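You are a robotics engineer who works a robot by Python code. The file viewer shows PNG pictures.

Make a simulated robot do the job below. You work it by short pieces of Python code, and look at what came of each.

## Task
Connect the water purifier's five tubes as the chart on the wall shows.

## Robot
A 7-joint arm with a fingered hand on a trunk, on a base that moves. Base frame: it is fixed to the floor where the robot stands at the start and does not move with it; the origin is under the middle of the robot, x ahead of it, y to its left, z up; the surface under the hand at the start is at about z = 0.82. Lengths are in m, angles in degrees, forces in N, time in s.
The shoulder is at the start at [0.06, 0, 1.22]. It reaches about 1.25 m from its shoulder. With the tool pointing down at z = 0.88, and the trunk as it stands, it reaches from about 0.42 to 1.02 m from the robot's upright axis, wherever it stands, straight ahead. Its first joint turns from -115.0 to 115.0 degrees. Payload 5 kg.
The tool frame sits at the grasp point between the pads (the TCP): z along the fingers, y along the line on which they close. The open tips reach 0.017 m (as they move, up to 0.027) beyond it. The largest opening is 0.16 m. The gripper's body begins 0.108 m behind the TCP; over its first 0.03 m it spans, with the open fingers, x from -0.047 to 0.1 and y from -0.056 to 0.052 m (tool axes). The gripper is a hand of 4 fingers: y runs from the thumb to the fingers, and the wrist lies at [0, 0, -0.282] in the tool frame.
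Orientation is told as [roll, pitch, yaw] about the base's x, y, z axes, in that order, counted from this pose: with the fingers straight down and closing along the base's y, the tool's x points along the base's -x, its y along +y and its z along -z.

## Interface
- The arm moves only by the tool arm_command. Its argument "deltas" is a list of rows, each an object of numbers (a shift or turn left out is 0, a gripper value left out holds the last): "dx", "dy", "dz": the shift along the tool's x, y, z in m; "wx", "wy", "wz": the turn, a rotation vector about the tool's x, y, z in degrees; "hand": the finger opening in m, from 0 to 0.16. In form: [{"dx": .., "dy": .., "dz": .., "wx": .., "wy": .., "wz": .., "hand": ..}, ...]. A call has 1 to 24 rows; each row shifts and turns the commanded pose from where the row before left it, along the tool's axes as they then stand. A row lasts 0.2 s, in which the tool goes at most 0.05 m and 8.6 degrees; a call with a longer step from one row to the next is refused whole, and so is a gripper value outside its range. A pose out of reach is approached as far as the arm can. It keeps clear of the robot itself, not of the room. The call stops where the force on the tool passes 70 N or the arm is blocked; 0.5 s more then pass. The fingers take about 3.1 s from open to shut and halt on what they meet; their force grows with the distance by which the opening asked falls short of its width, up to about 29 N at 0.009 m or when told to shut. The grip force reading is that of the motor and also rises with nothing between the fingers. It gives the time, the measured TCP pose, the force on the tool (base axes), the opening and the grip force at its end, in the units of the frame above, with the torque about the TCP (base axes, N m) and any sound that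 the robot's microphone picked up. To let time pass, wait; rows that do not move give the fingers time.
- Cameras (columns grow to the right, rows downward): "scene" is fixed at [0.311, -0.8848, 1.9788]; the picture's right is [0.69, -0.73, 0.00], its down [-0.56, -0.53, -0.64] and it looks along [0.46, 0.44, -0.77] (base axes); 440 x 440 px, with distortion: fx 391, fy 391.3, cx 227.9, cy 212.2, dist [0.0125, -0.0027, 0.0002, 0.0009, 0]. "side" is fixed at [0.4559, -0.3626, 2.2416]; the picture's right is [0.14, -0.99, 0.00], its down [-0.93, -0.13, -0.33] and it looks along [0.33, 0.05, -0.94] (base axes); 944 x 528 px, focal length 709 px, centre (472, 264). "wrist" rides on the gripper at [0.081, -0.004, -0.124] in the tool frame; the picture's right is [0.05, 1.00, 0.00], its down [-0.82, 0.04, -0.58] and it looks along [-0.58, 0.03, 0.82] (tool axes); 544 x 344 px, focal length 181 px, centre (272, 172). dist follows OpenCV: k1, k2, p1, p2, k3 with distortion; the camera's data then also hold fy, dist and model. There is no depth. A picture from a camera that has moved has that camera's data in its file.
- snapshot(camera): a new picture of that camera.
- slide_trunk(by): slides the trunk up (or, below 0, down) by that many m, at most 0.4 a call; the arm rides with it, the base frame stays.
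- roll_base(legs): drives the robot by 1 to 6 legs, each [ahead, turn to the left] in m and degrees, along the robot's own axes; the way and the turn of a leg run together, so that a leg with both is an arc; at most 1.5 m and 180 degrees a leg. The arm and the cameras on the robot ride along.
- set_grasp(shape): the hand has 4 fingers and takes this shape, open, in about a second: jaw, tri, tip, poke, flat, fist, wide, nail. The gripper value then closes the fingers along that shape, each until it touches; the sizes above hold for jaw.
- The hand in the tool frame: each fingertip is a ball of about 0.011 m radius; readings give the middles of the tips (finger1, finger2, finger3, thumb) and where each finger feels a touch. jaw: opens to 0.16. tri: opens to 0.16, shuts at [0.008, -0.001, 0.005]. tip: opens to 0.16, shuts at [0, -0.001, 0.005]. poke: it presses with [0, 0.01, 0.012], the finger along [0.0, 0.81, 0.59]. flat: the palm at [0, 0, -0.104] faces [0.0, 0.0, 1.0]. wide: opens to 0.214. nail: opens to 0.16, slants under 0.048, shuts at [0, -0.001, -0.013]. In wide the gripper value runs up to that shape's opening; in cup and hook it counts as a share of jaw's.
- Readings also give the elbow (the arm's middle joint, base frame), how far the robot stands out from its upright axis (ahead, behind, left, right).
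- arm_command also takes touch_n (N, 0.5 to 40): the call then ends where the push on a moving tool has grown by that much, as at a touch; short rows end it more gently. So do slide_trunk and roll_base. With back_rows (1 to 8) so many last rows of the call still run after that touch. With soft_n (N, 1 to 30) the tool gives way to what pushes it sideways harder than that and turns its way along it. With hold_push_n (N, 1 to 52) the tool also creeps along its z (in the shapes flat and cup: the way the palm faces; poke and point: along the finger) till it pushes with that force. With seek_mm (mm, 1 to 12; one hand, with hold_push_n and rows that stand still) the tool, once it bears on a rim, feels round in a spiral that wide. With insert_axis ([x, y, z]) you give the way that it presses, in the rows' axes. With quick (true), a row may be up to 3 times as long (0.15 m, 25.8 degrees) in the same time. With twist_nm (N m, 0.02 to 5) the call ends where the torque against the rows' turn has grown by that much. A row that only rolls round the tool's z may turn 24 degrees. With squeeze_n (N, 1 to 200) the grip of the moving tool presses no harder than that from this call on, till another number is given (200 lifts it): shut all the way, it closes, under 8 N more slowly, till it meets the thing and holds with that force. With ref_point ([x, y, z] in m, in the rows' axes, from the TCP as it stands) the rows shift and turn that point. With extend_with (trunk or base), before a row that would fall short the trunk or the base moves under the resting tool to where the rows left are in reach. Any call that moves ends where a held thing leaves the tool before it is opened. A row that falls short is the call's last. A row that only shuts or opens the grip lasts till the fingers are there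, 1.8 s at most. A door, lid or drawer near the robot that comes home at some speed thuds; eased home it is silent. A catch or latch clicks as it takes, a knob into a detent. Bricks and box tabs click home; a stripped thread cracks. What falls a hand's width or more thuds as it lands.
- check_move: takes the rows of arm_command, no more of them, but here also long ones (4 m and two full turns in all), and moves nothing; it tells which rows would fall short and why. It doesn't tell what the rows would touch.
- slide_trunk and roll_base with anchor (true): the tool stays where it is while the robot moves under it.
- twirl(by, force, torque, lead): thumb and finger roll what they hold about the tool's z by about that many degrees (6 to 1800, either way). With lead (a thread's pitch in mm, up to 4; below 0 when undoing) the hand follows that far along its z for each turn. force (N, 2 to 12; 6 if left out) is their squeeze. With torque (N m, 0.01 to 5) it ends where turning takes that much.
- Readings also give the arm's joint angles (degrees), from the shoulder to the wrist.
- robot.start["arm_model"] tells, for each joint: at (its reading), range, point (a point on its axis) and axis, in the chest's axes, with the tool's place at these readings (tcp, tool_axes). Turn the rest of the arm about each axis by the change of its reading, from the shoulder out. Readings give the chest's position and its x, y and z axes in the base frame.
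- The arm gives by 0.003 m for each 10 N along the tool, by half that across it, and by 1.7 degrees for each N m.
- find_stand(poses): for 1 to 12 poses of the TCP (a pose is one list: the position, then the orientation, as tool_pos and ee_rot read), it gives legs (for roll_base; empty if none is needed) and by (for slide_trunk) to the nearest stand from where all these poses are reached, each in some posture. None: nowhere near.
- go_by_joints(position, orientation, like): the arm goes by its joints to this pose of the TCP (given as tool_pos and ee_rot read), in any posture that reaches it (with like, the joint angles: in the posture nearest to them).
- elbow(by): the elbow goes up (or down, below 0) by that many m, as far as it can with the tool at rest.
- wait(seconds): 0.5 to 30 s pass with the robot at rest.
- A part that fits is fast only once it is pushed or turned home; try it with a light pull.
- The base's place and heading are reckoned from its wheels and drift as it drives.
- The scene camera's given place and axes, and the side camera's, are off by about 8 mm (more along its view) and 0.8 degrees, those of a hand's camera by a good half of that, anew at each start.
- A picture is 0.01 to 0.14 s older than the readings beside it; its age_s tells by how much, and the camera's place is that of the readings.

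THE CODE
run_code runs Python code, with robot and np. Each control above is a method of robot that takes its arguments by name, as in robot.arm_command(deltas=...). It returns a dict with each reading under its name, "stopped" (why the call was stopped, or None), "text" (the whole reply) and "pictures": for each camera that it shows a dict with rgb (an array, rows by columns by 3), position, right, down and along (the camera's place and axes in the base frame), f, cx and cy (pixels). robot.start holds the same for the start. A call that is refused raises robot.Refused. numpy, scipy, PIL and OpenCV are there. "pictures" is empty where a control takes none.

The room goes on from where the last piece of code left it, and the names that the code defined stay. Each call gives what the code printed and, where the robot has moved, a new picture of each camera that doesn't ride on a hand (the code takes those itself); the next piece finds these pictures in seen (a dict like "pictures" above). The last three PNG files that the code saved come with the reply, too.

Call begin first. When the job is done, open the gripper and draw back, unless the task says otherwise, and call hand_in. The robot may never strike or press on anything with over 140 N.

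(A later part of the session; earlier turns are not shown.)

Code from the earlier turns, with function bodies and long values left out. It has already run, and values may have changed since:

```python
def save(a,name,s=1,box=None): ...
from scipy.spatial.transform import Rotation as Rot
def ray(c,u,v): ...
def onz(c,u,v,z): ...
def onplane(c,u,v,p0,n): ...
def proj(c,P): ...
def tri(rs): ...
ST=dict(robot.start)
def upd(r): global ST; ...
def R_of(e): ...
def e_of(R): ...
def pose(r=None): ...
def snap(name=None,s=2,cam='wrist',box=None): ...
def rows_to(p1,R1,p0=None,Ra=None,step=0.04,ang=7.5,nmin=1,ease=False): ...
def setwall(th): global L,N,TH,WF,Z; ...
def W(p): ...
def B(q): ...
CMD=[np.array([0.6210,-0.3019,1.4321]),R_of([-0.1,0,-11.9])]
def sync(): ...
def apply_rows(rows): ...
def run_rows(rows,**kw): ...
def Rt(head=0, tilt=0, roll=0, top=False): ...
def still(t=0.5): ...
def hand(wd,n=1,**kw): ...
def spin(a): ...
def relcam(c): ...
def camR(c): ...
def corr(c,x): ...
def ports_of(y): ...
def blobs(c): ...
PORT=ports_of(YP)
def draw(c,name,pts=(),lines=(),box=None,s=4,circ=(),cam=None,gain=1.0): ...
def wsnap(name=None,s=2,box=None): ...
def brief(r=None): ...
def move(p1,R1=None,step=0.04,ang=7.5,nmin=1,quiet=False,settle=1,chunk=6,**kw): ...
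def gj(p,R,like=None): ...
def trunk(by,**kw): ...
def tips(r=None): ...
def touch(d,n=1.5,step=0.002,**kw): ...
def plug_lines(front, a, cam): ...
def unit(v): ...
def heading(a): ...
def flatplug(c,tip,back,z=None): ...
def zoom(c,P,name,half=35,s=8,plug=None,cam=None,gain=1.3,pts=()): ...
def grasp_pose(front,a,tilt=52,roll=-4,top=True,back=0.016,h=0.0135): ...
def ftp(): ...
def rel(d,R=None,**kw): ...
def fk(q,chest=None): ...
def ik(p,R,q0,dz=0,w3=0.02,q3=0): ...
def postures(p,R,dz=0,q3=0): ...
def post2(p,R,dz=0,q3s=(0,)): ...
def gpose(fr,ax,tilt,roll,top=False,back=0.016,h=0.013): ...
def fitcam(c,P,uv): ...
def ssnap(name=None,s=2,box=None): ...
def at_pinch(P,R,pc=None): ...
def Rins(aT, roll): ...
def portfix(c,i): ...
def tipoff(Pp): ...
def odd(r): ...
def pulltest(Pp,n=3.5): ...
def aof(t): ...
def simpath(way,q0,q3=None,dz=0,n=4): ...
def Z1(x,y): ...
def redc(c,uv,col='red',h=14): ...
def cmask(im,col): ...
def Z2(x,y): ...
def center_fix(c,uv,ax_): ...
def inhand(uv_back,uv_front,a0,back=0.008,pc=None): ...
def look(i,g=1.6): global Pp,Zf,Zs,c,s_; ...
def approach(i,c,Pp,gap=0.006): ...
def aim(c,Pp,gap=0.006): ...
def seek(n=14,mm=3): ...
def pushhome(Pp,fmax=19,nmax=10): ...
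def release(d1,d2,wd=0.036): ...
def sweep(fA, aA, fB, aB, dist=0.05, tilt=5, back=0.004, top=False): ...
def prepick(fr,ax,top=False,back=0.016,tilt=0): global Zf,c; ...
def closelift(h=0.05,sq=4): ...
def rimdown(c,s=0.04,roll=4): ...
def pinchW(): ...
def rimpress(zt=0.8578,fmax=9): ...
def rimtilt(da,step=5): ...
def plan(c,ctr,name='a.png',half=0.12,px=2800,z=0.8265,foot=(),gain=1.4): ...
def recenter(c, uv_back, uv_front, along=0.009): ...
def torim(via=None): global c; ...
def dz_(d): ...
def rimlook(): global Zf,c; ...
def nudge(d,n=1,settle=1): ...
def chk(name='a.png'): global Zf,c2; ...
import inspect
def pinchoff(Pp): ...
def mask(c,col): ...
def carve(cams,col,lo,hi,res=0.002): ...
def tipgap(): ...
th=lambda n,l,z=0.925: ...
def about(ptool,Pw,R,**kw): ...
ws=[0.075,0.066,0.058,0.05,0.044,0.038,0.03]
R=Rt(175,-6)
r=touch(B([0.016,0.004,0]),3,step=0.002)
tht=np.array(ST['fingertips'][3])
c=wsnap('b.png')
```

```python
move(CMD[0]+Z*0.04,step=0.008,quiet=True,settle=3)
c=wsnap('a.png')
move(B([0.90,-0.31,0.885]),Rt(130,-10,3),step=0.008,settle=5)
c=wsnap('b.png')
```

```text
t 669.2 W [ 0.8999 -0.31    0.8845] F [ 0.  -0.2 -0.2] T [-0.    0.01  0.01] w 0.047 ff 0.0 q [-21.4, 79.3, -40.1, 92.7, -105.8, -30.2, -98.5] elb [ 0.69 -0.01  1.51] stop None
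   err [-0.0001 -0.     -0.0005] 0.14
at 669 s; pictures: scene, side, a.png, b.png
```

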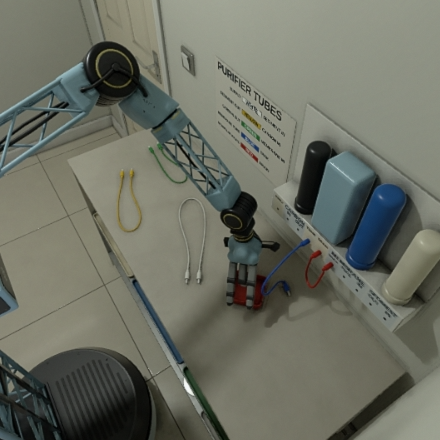

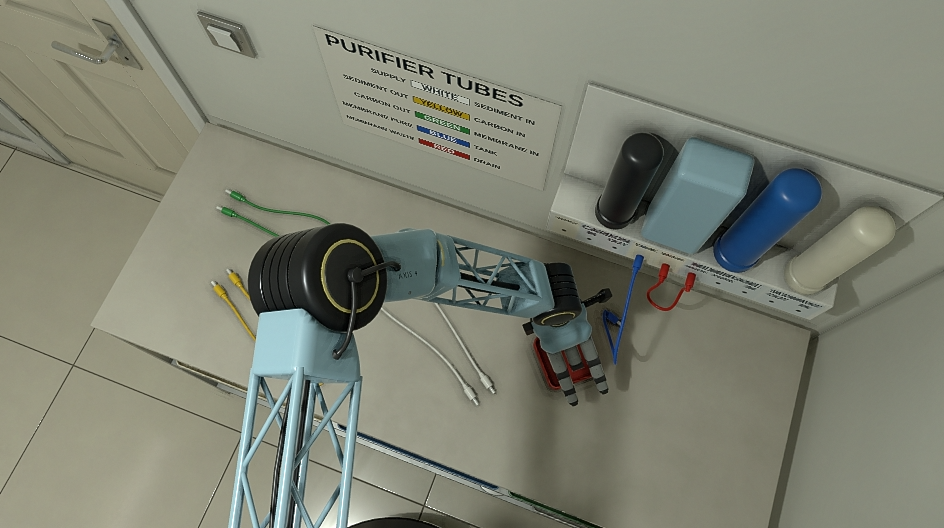

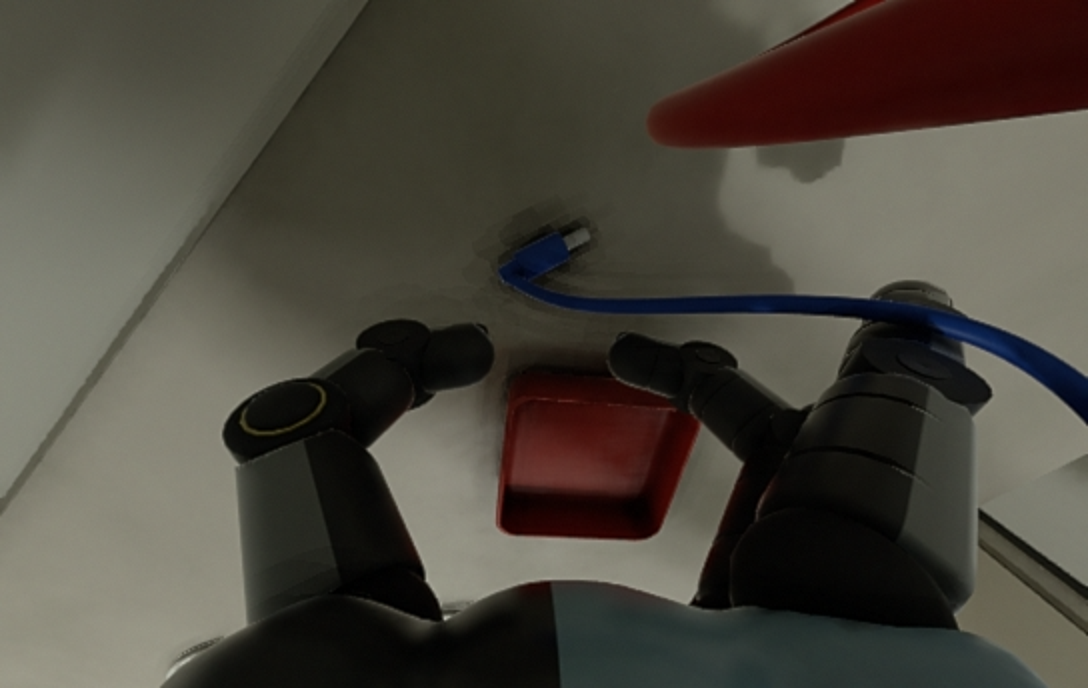

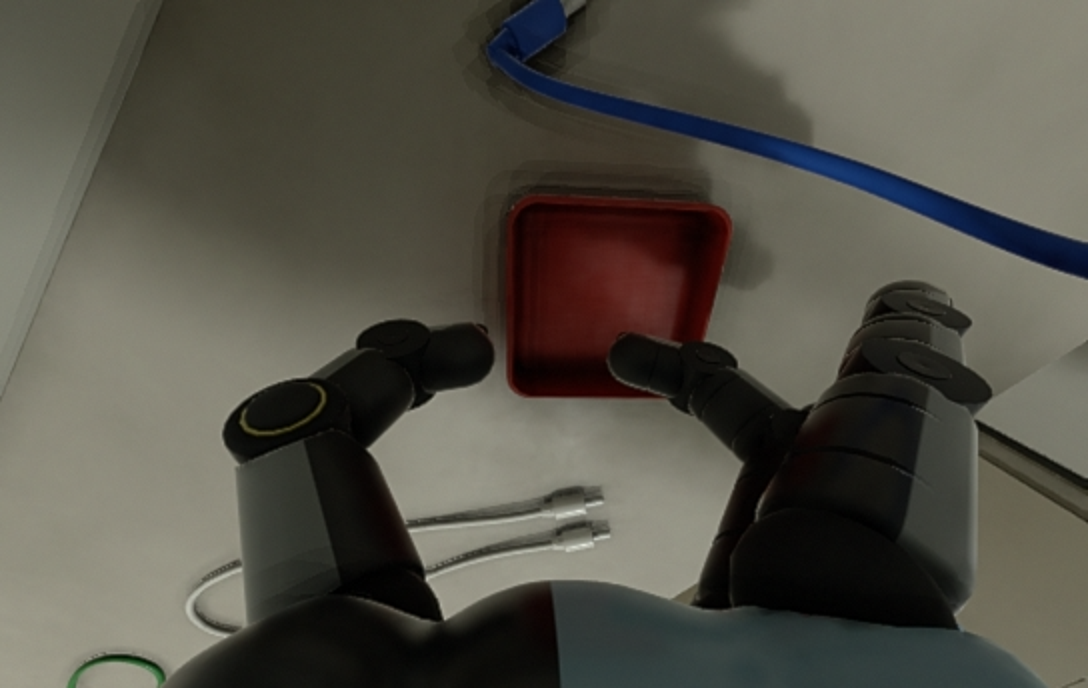

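```python
s_=ssnap('c.png',s=6,box=(520,240,700,410))
pb=PORT[3]-N*0.034
for px in ((615,363),(643,348)):
    for z in (0.90,0.92,0.94,0.96,0.98):
        P=onz(s_,*px,z);print(px,W(P).round(3),np.linalg.norm(P-pb).round(3))
print(W(onz(s_,606,313,0.83)),W(onz(s_,621,325,0.83)))
```

```text
(615, 363) [ 0.878 -0.42   0.9  ] 0.198
(615, 363) [ 0.872 -0.418  0.92 ] 0.187
(615, 363) [ 0.867 -0.416  0.94 ] 0.178
(615, 363) [ 0.862 -0.413  0.96 ] 0.171
(615, 363) [ 0.857 -0.411  0.98 ] 0.166
(643, 348) [ 0.925 -0.462  0.9  ] 0.183
(643, 348) [ 0.919 -0.459  0.92 ] 0.169
(643, 348) [ 0.913 -0.456  0.94 ] 0.157
(643, 348) [ 0.907 -0.454  0.96 ] 0.147
(643, 348) [ 0.901 -0.451  0.98 ] 0.139
[ 0.9894 -0.3806  0.83  ] [ 0.9758 -0.4169  0.83  ]
at 669 s; pictures: c.png
```

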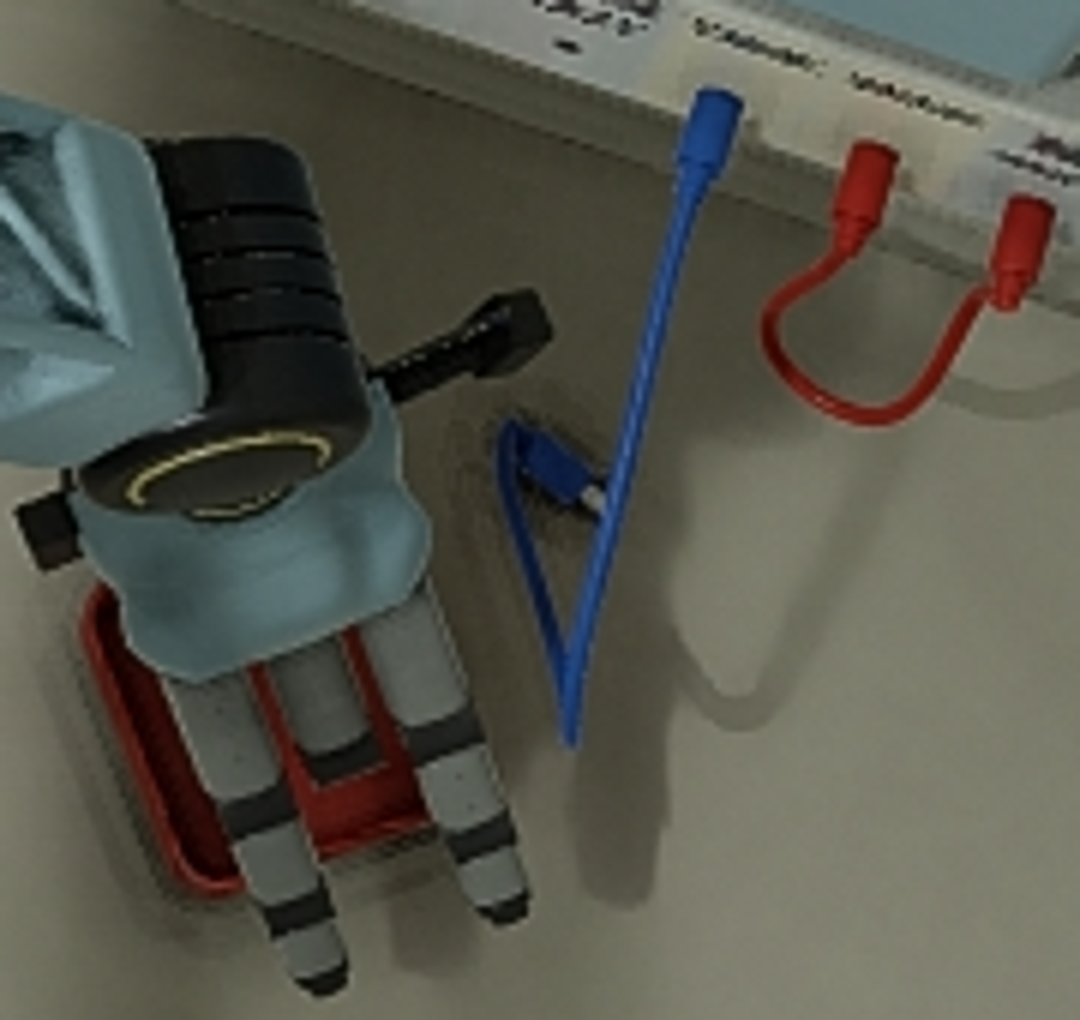

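```python
move(B([0.80,-0.28,0.98]),Rt(110,0),quiet=True,settle=0)
move(B([0.75,-0.36,0.99]),Rt(40,25),quiet=True,settle=0)
R=Rt(12,50);BP=B([0.867,-0.416,0.945])
move(at_pinch(BP+B([-0.06,0.05,0.02]),R),R,settle=3)
cA=wsnap();draw(cA,'a.png',pts=[BP],s=2,gain=1.3)
move(at_pinch(BP+B([-0.05,-0.01,0.0]),R),R,settle=3)
cB=wsnap();draw(cB,'b.png',pts=[BP],s=2,gain=1.3)
```

```text
t 675.3 W [ 0.8169 -0.3622  0.957 ] F [-0.4 -0.2  0.2] T [ 0.03 -0.   -0.03] w 0.047 ff 0.1 q [9.9, 70.4, -21.0, 121.4, -37.5, -69.5, -78.1] elb [ 0.69 -0.27  1.57] stop None
   err [ 0.0006 -0.0004  0.0004] 0.32
t 676.4 W [ 0.8283 -0.4226  0.9373] F [-0.   0.1 -0.4] T [0.   0.03 0.  ] w 0.0474 ff 0.1 q [14.2, 73.4, -23.1, 114.5, -42.6, -68.8, -74.7] elb [ 0.69 -0.31  1.55] stop None
   err [ 0.002  -0.0008  0.0007] 0.28
at 676 s; pictures: scene, side, a.png, b.png
```

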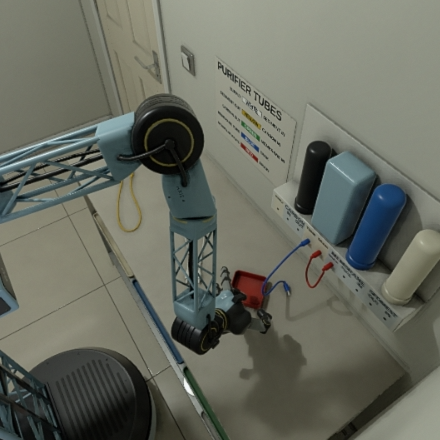

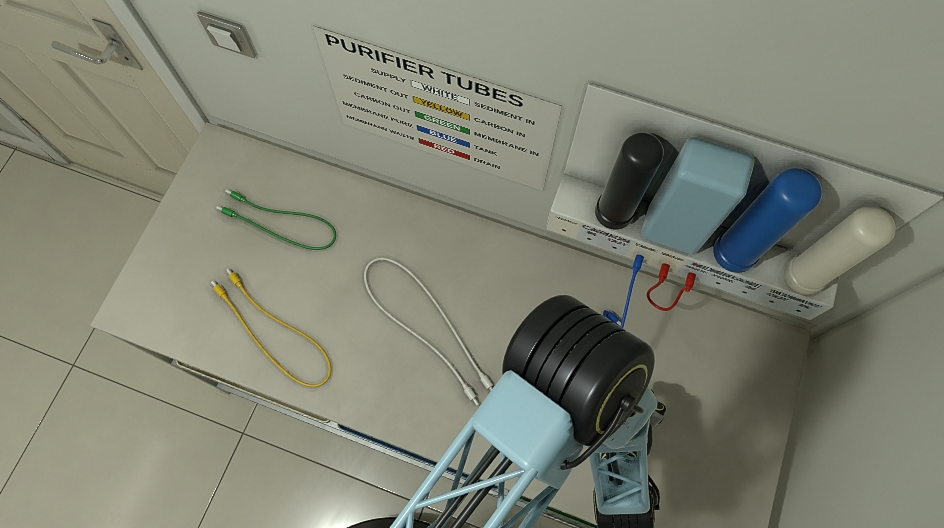

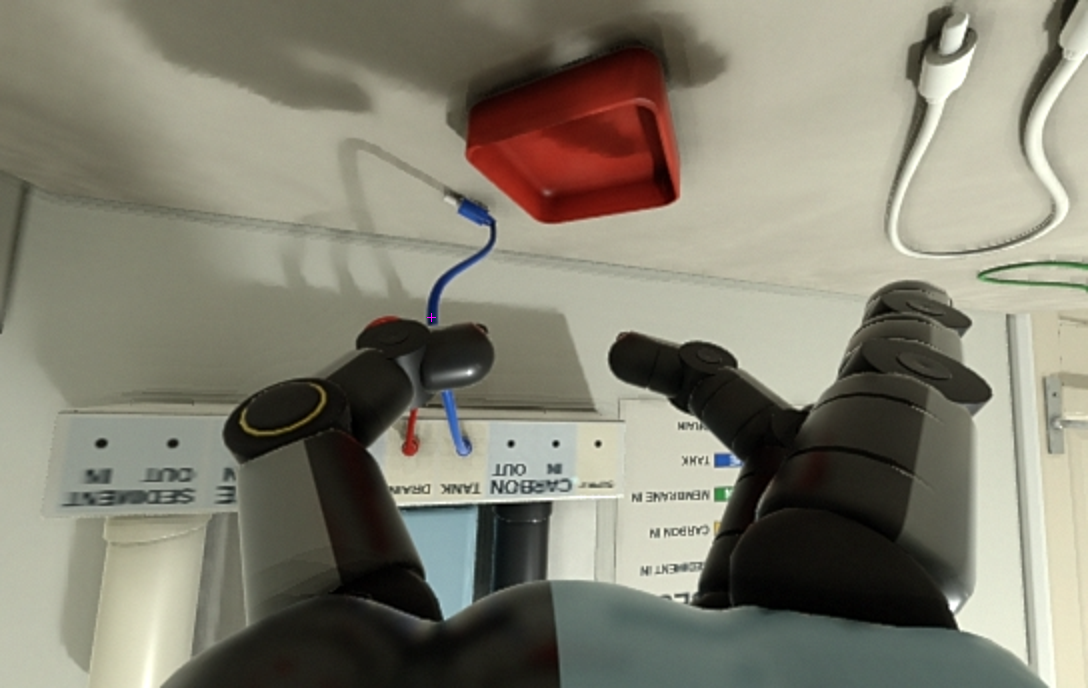

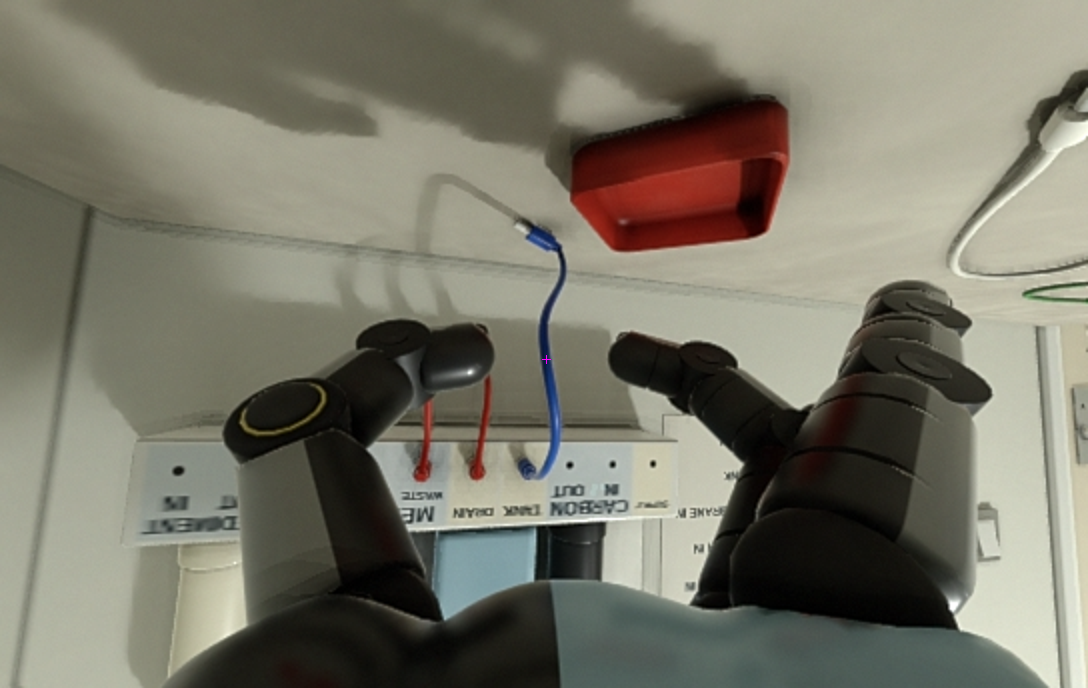

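```python
Q=carve([cA,cB],'blue',(0.83,-0.45,0.88),(0.95,-0.37,0.96),0.0015)
for z in np.arange(0.89,0.96,0.01):
    q=Q[abs(Q[:,2]-z)<0.002]
    if len(q): print('%.3f'%z,len(q),q.mean(0)[:2].round(4),q.std(0)[:2].round(4))
q=Q[abs(Q[:,2]-0.94)<0.003].mean(0);BP=B(q);print(q)
move(at_pinch(BP,R),R,step=0.012,settle=2)
r=run_rows([{'hand':0.0},{}],squeeze_n=6);ftp();print(tipgap())
c=wsnap('b.png');Zf=zoom(c,pinchW(),'a.png',half=50,s=6,gain=1.8)
```

```text
0.890 92 [ 0.9353 -0.3923] [0.0054 0.0015]
0.900 74 [ 0.9197 -0.3994] [0.0058 0.0014]
0.910 99 [ 0.9044 -0.4062] [0.0059 0.0015]
0.920 93 [ 0.8895 -0.412 ] [0.0056 0.0012]
0.930 73 [ 0.8811 -0.4148] [0.0061 0.0013]
0.940 141 [ 0.8729 -0.415 ] [0.0074 0.0015]
0.950 37 [ 0.863  -0.4149] [0.0051 0.0012]
[ 0.8724 -0.415   0.9409]
t 677.9 W [ 0.8826 -0.4111  0.9328] F [-0.3  0.8  0.3] T [0.02 0.   0.  ] w 0.0474 ff 0.1 q [12.1, 73.6, -21.7, 109.0, -41.5, -63.5, -71.3] elb [ 0.69 -0.29  1.54] stop None
   err [ 0.0009 -0.0004  0.0003] 0.28
   w 0.0 ff 5.6 [[0.0293, 0.117, -0.0078], [-0.0004, 0.0075, -0.0106], [-0.0302, 0.1176, -0.0082], [0.0007, -0.016, -0.0127]] None
23.6
a.png origin (np.int64(223), np.int64(129)) scale 6
at 681 s; pictures: scene, side, b.png, a.png
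```

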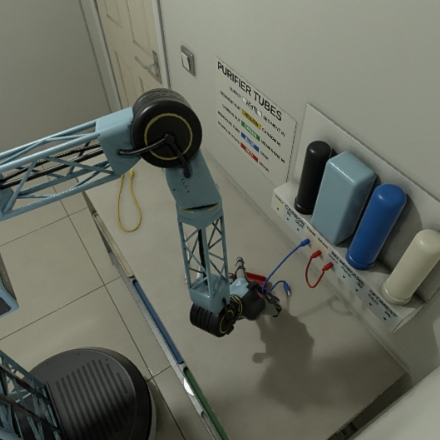

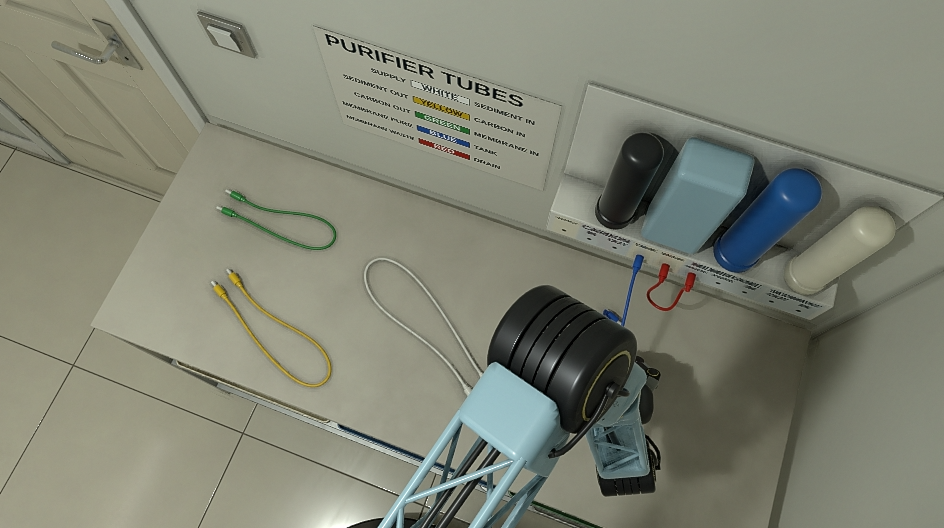

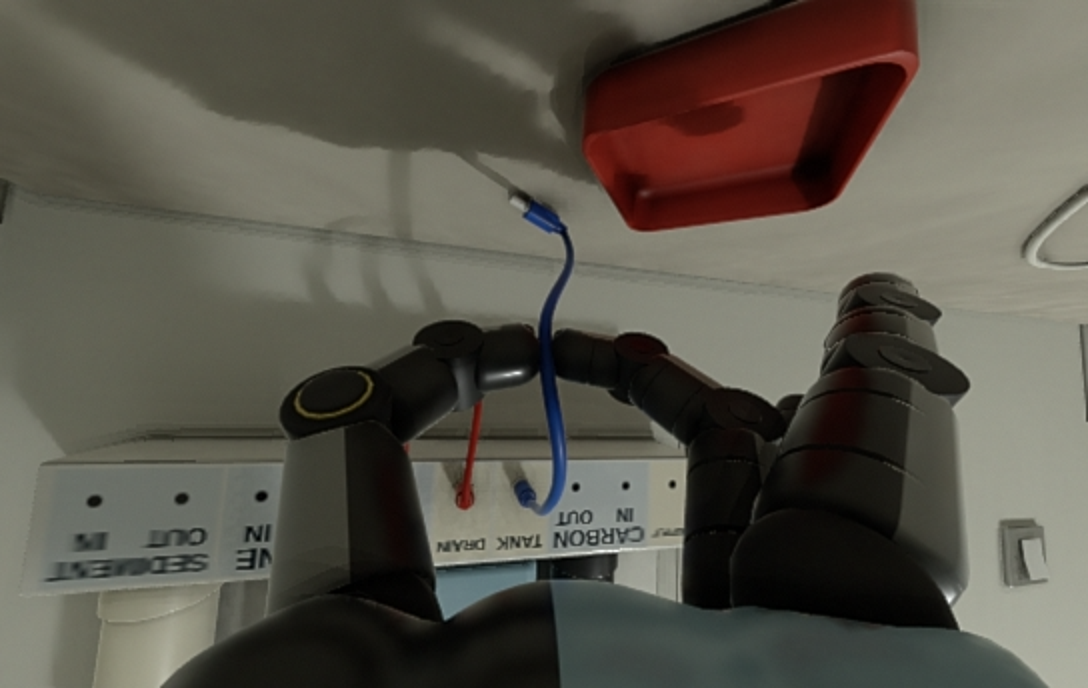

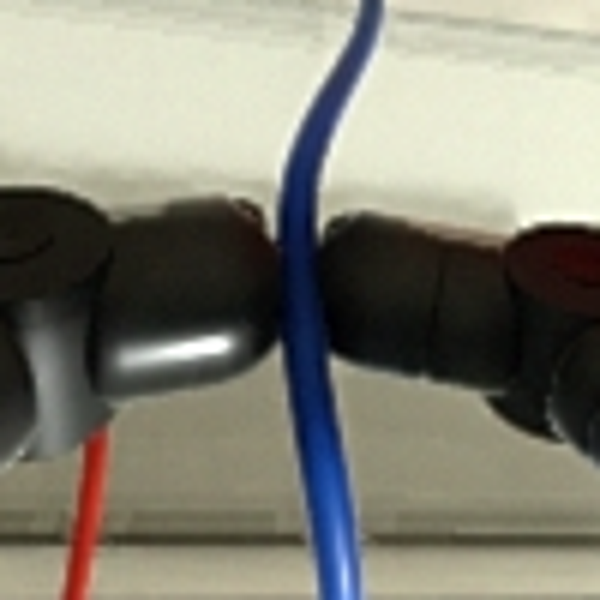

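```python
hand(0.016,0)
BP=BP+B([-0.005,-0.001,0.0])
move(at_pinch(BP,R),R,step=0.012,settle=1,quiet=True)
r=run_rows([{'hand':0.0},{}],squeeze_n=6);print(tipgap())
pb=PORT[3]-N*0.034
def swing(up,left,roll=0,**kw):
    # rotate the pinched loop rigidly about the port's boot
    v=BP-pb;ax_=unit(np.cross(v,Z))
    Rr=Rot.from_rotvec(Z*np.radians(-left))*Rot.from_rotvec(ax_*np.radians(up))
    Rr=Rot.from_rotvec(unit(Rr.apply(v))*np.radians(roll))*Rr
    Rn=Rr.as_matrix()@Rt(12,50)
    return move(at_pinch(pb+Rr.apply(v),Rn),Rn,step=0.008,ang=3,quiet=True,**kw)
swing(22,0,settle=4);brief();print(tipgap())
c=wsnap('b.png')
```

```text
24.8
t 686.6 W [ 0.8446 -0.4183  0.9905] F [-1.2  0.3 -0.6] T [-0.01 -0.04  0.  ] w 0.001 ff 6.2 q [7.1, 60.6, -25.8, 112.6, -65.1, -39.4, -49.6] elb [ 0.67 -0.25  1.66] stop None
25.0
at 687 s; pictures: scene, side, b.png
```

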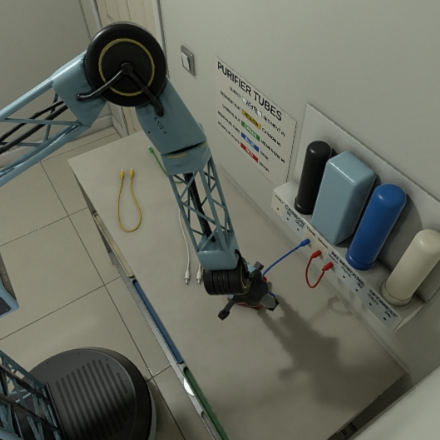

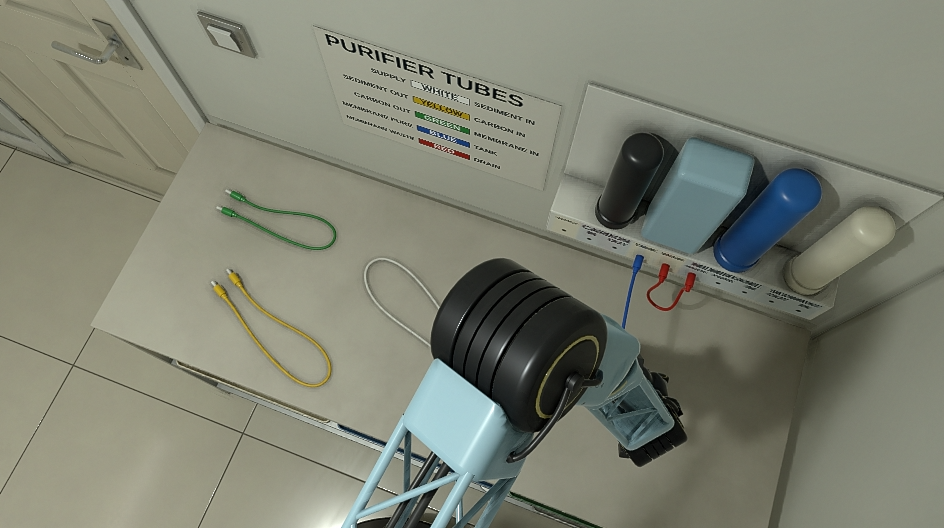

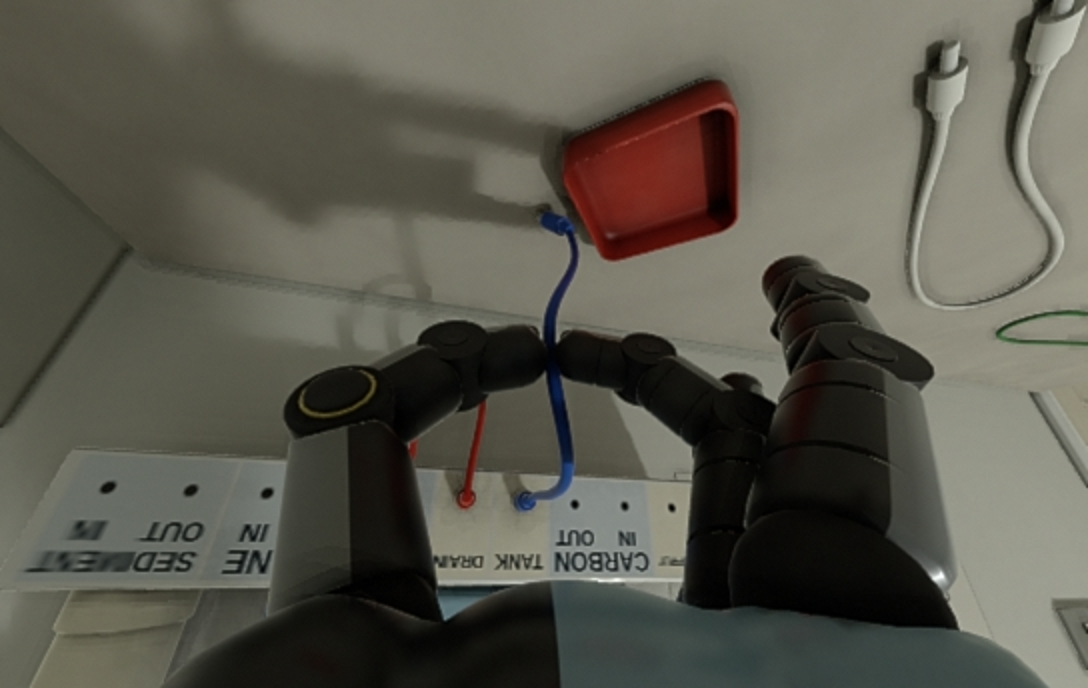

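```python
swing(42,0,settle=3);c=wsnap('a.png')
swing(42,25,settle=5);brief();print(tipgap())
c=wsnap('b.png')
```

```text
t 693.1 W [ 0.8375 -0.3445  1.0513] F [-0.2  0.1  0.1] T [ 0.02 -0.03  0.  ] w 0.001 ff 6.2 q [-14.2, 56.8, -38.5, 111.0, -104.8, -32.5, 26.1] elb [ 0.65 -0.09  1.69] stop None
25.0
at 694 s; pictures: scene, side, a.png, b.png
```

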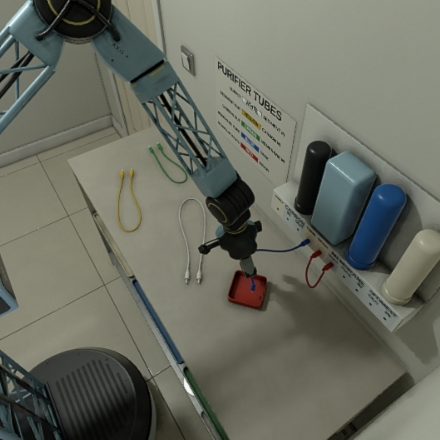

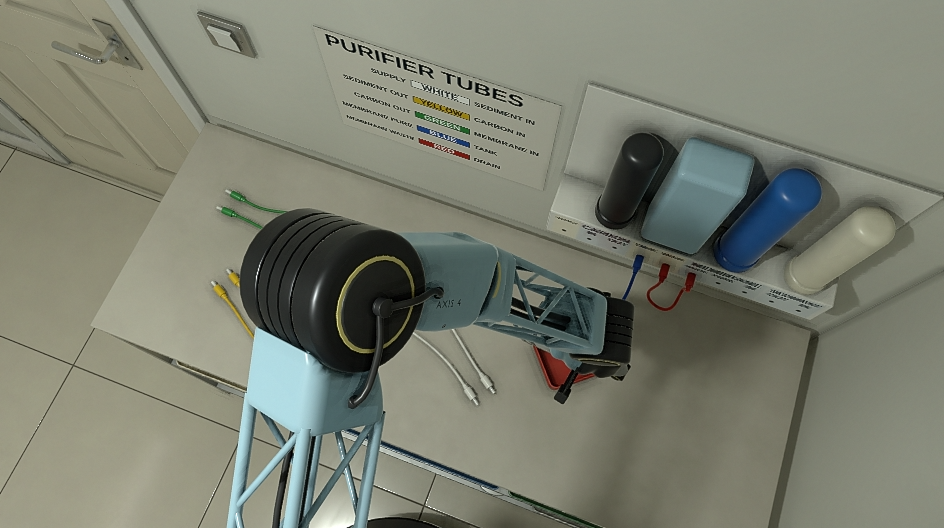

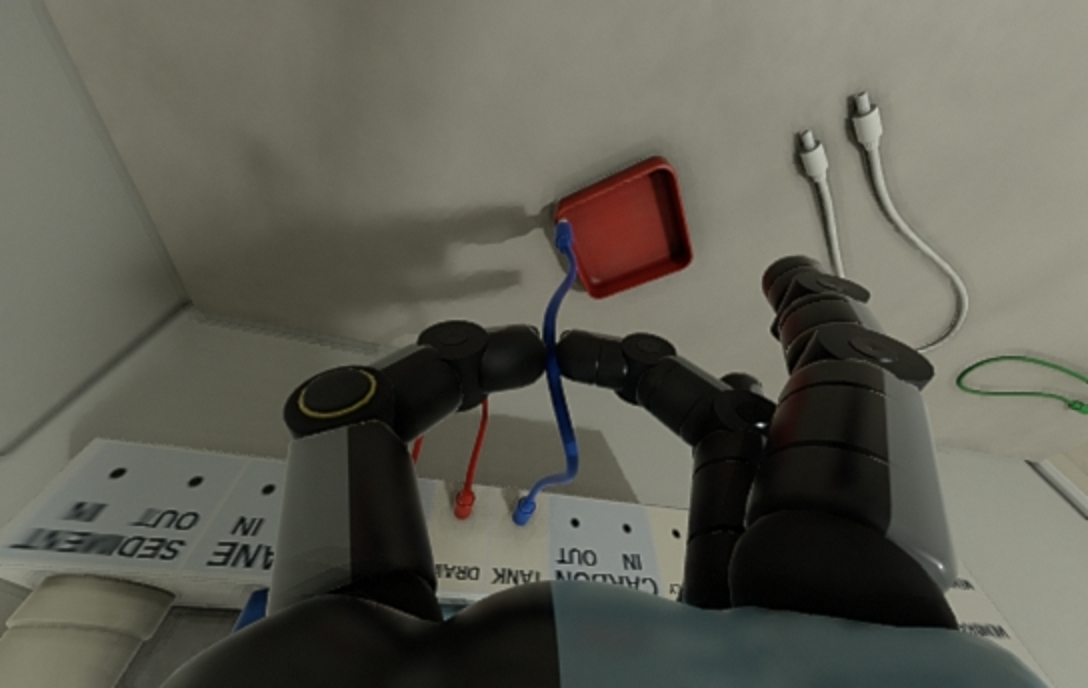

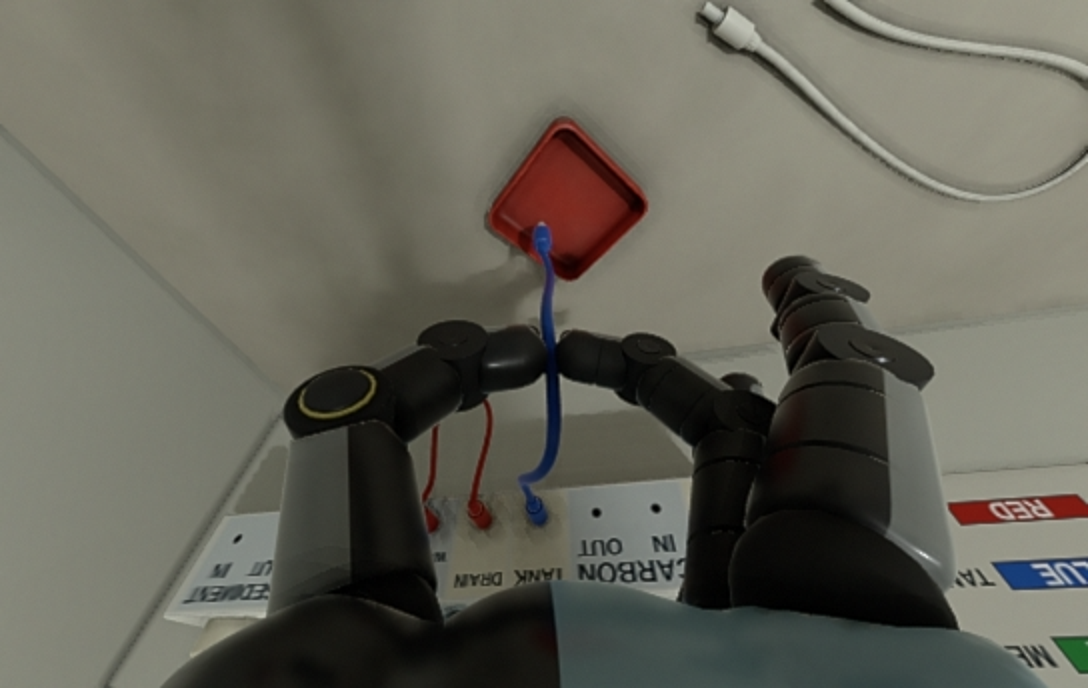

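```python
swing(42,25,-32,settle=1);swing(22,25,-32,settle=3);c=wsnap('a.png');brief()
swing(6,22,-32,settle=4);brief();print(tipgap())
c=wsnap('b.png')
```

```text
t 700.0 W [ 0.8497 -0.3409  0.993 ] F [-1.1  0.9 -0.1] T [-0.    0.01  0.01] w 0.001 ff 6.4 q [13.5, 63.2, -19.6, 112.5, -69.2, -56.2, -23.7] elb [ 0.67 -0.29  1.63] stop None
t 702.5 W [ 0.8673 -0.3533  0.9506] F [-0.7  0.2  0.8] T [0.01 0.02 0.01] w 0.001 ff 6.1 q [17.3, 72.3, -17.1, 108.8, -57.1, -67.7, -45.5] elb [ 0.68 -0.33  1.56] stop None
25.4
at 703 s; pictures: scene, side, a.png, b.png
```

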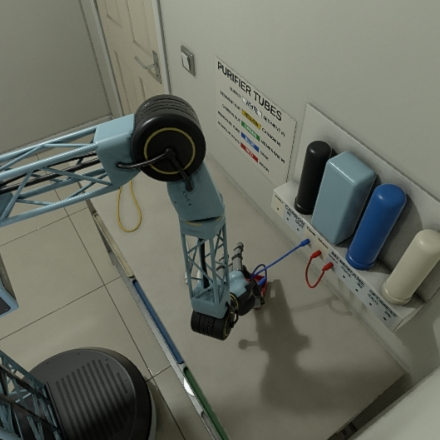

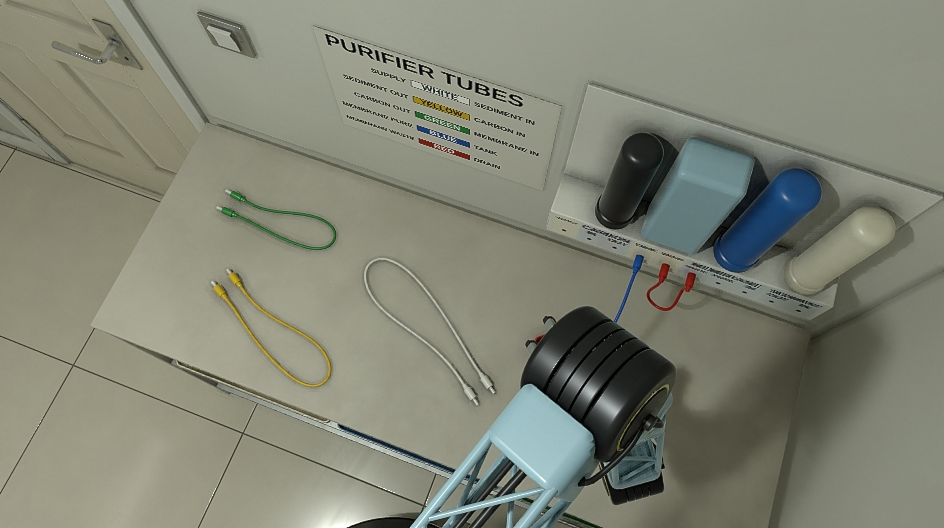

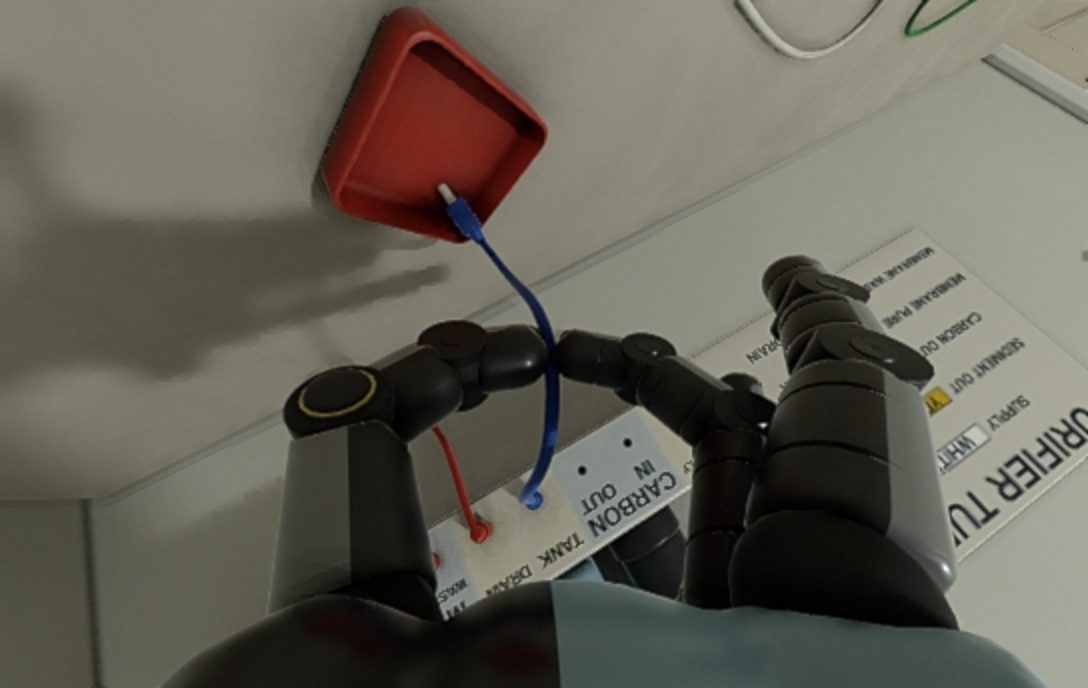

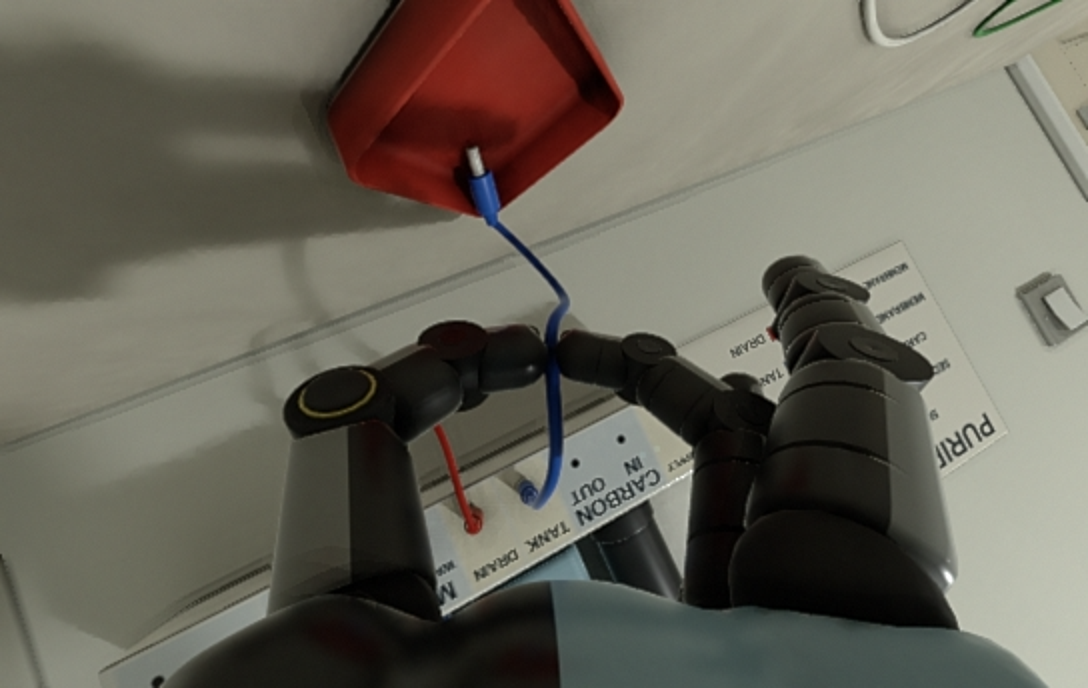

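```python
R=Rt(5,35,10)
move(at_pinch(B([0.86,-0.34,1.07]),R),R,step=0.012,ang=4,quiet=True,settle=1)
R=Rt(0,45,10)
move(at_pinch(B([0.925,-0.275,1.07]),R),R,step=0.01,ang=4,settle=6);print(tipgap())
c=wsnap('b.png')
```

```text
t 708.6 W [ 0.9341 -0.273   1.0606] F [-0.4 -0.5  0.3] T [0.02 0.01 0.01] w 0.0009 ff 6.1 q [-4.9, 56.6, -22.3, 118.5, -35.0, -48.0, -49.2] elb [ 0.66 -0.15  1.69] stop None
   err [-0.0001 -0.0018 -0.0007] 0.23
25.4
at 709 s; pictures: scene, side, b.png
```

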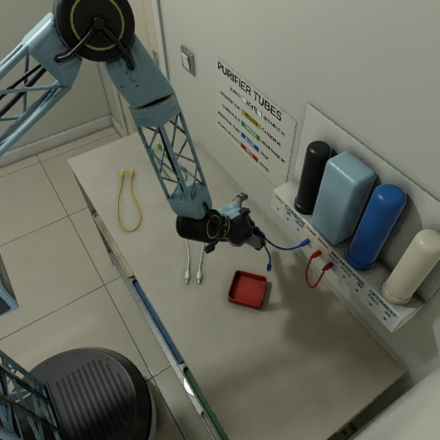

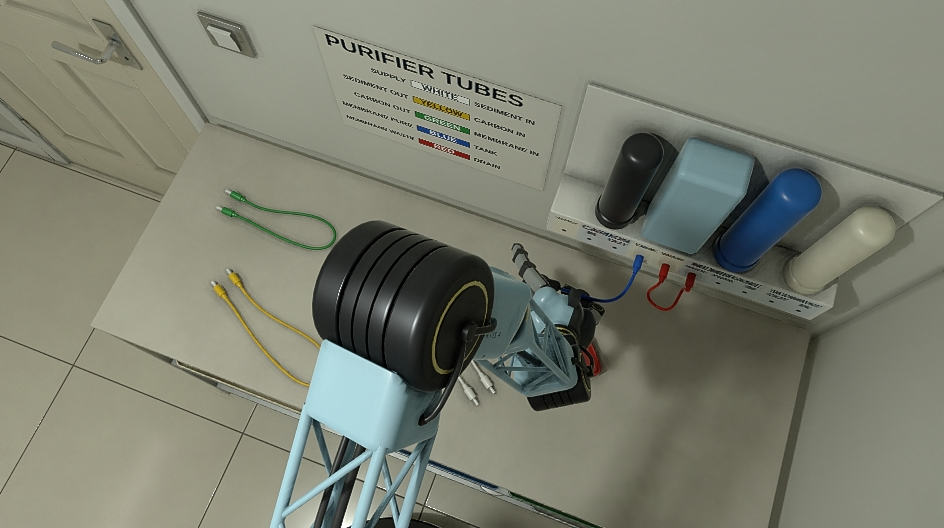

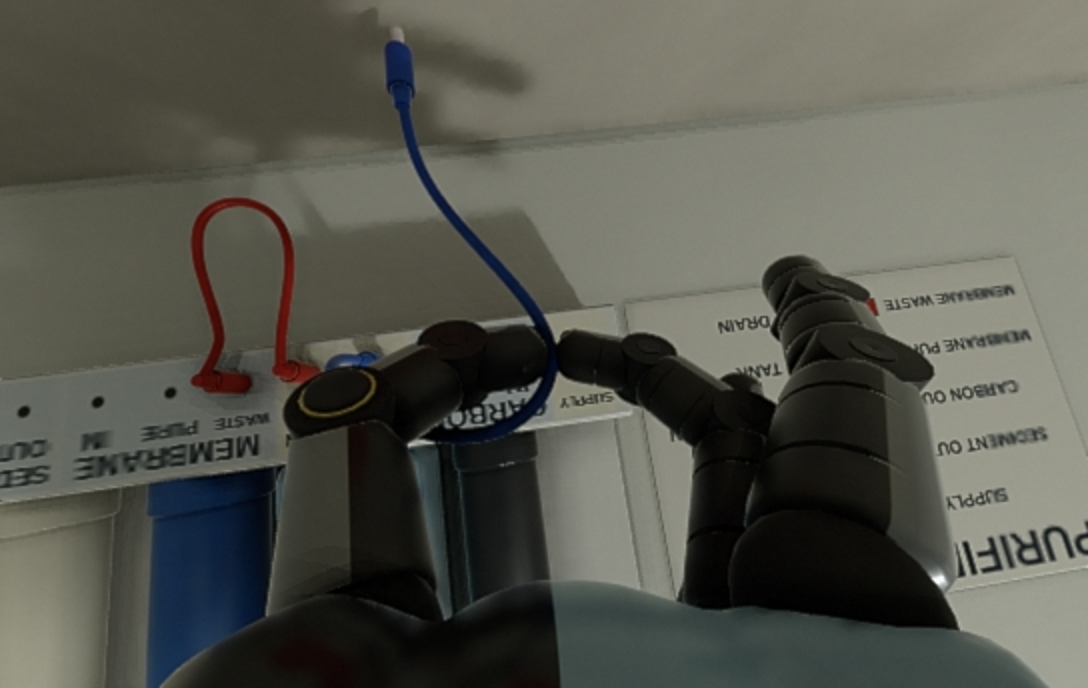

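```python
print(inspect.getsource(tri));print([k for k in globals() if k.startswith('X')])
sc=snap('a.png',8,'scene',(230,220,320,320))
p,d=ray(c,399/2,65/2)
for s in (0.18,0.2,0.22,0.24): print(W(p+d*s).round(3),proj(sc,p+d*s).round(1))
print(proj(sc,PORT[3]-N*0.012).round(1))
```

```text
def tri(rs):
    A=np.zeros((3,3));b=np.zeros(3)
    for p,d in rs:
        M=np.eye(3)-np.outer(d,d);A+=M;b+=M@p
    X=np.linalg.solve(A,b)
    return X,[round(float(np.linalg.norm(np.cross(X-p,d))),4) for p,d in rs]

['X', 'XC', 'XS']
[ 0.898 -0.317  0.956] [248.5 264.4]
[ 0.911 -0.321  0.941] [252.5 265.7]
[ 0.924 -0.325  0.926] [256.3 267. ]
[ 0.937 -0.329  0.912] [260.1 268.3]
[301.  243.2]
at 710 s; pictures: a.png
```

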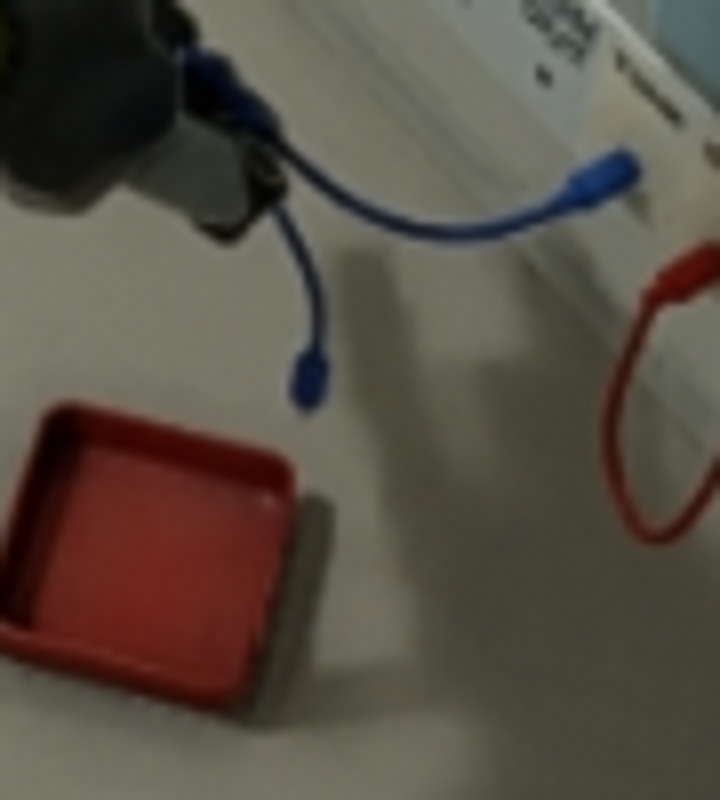

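```python
move(at_pinch(B([0.955,-0.258,1.06]),R),R,step=0.008,quiet=True,settle=3)
move(at_pinch(B([0.955,-0.262,1.015]),R),R,step=0.008,quiet=True,settle=3);c=wsnap('c.png')
R1=Rt(6,48,5)
move(at_pinch(B([0.93,-0.33,0.97]),R1),R1,step=0.008,quiet=True,settle=3);c=wsnap('a.png')
R1=Rt(12,50)
move(at_pinch(B([0.885,-0.41,0.945]),R1),R1,step=0.008,quiet=True,settle=3);c=wsnap('b.png');print(tipgap())
```

```text
24.0
at 720 s; pictures: scene, side, c.png, a.png, b.png
```

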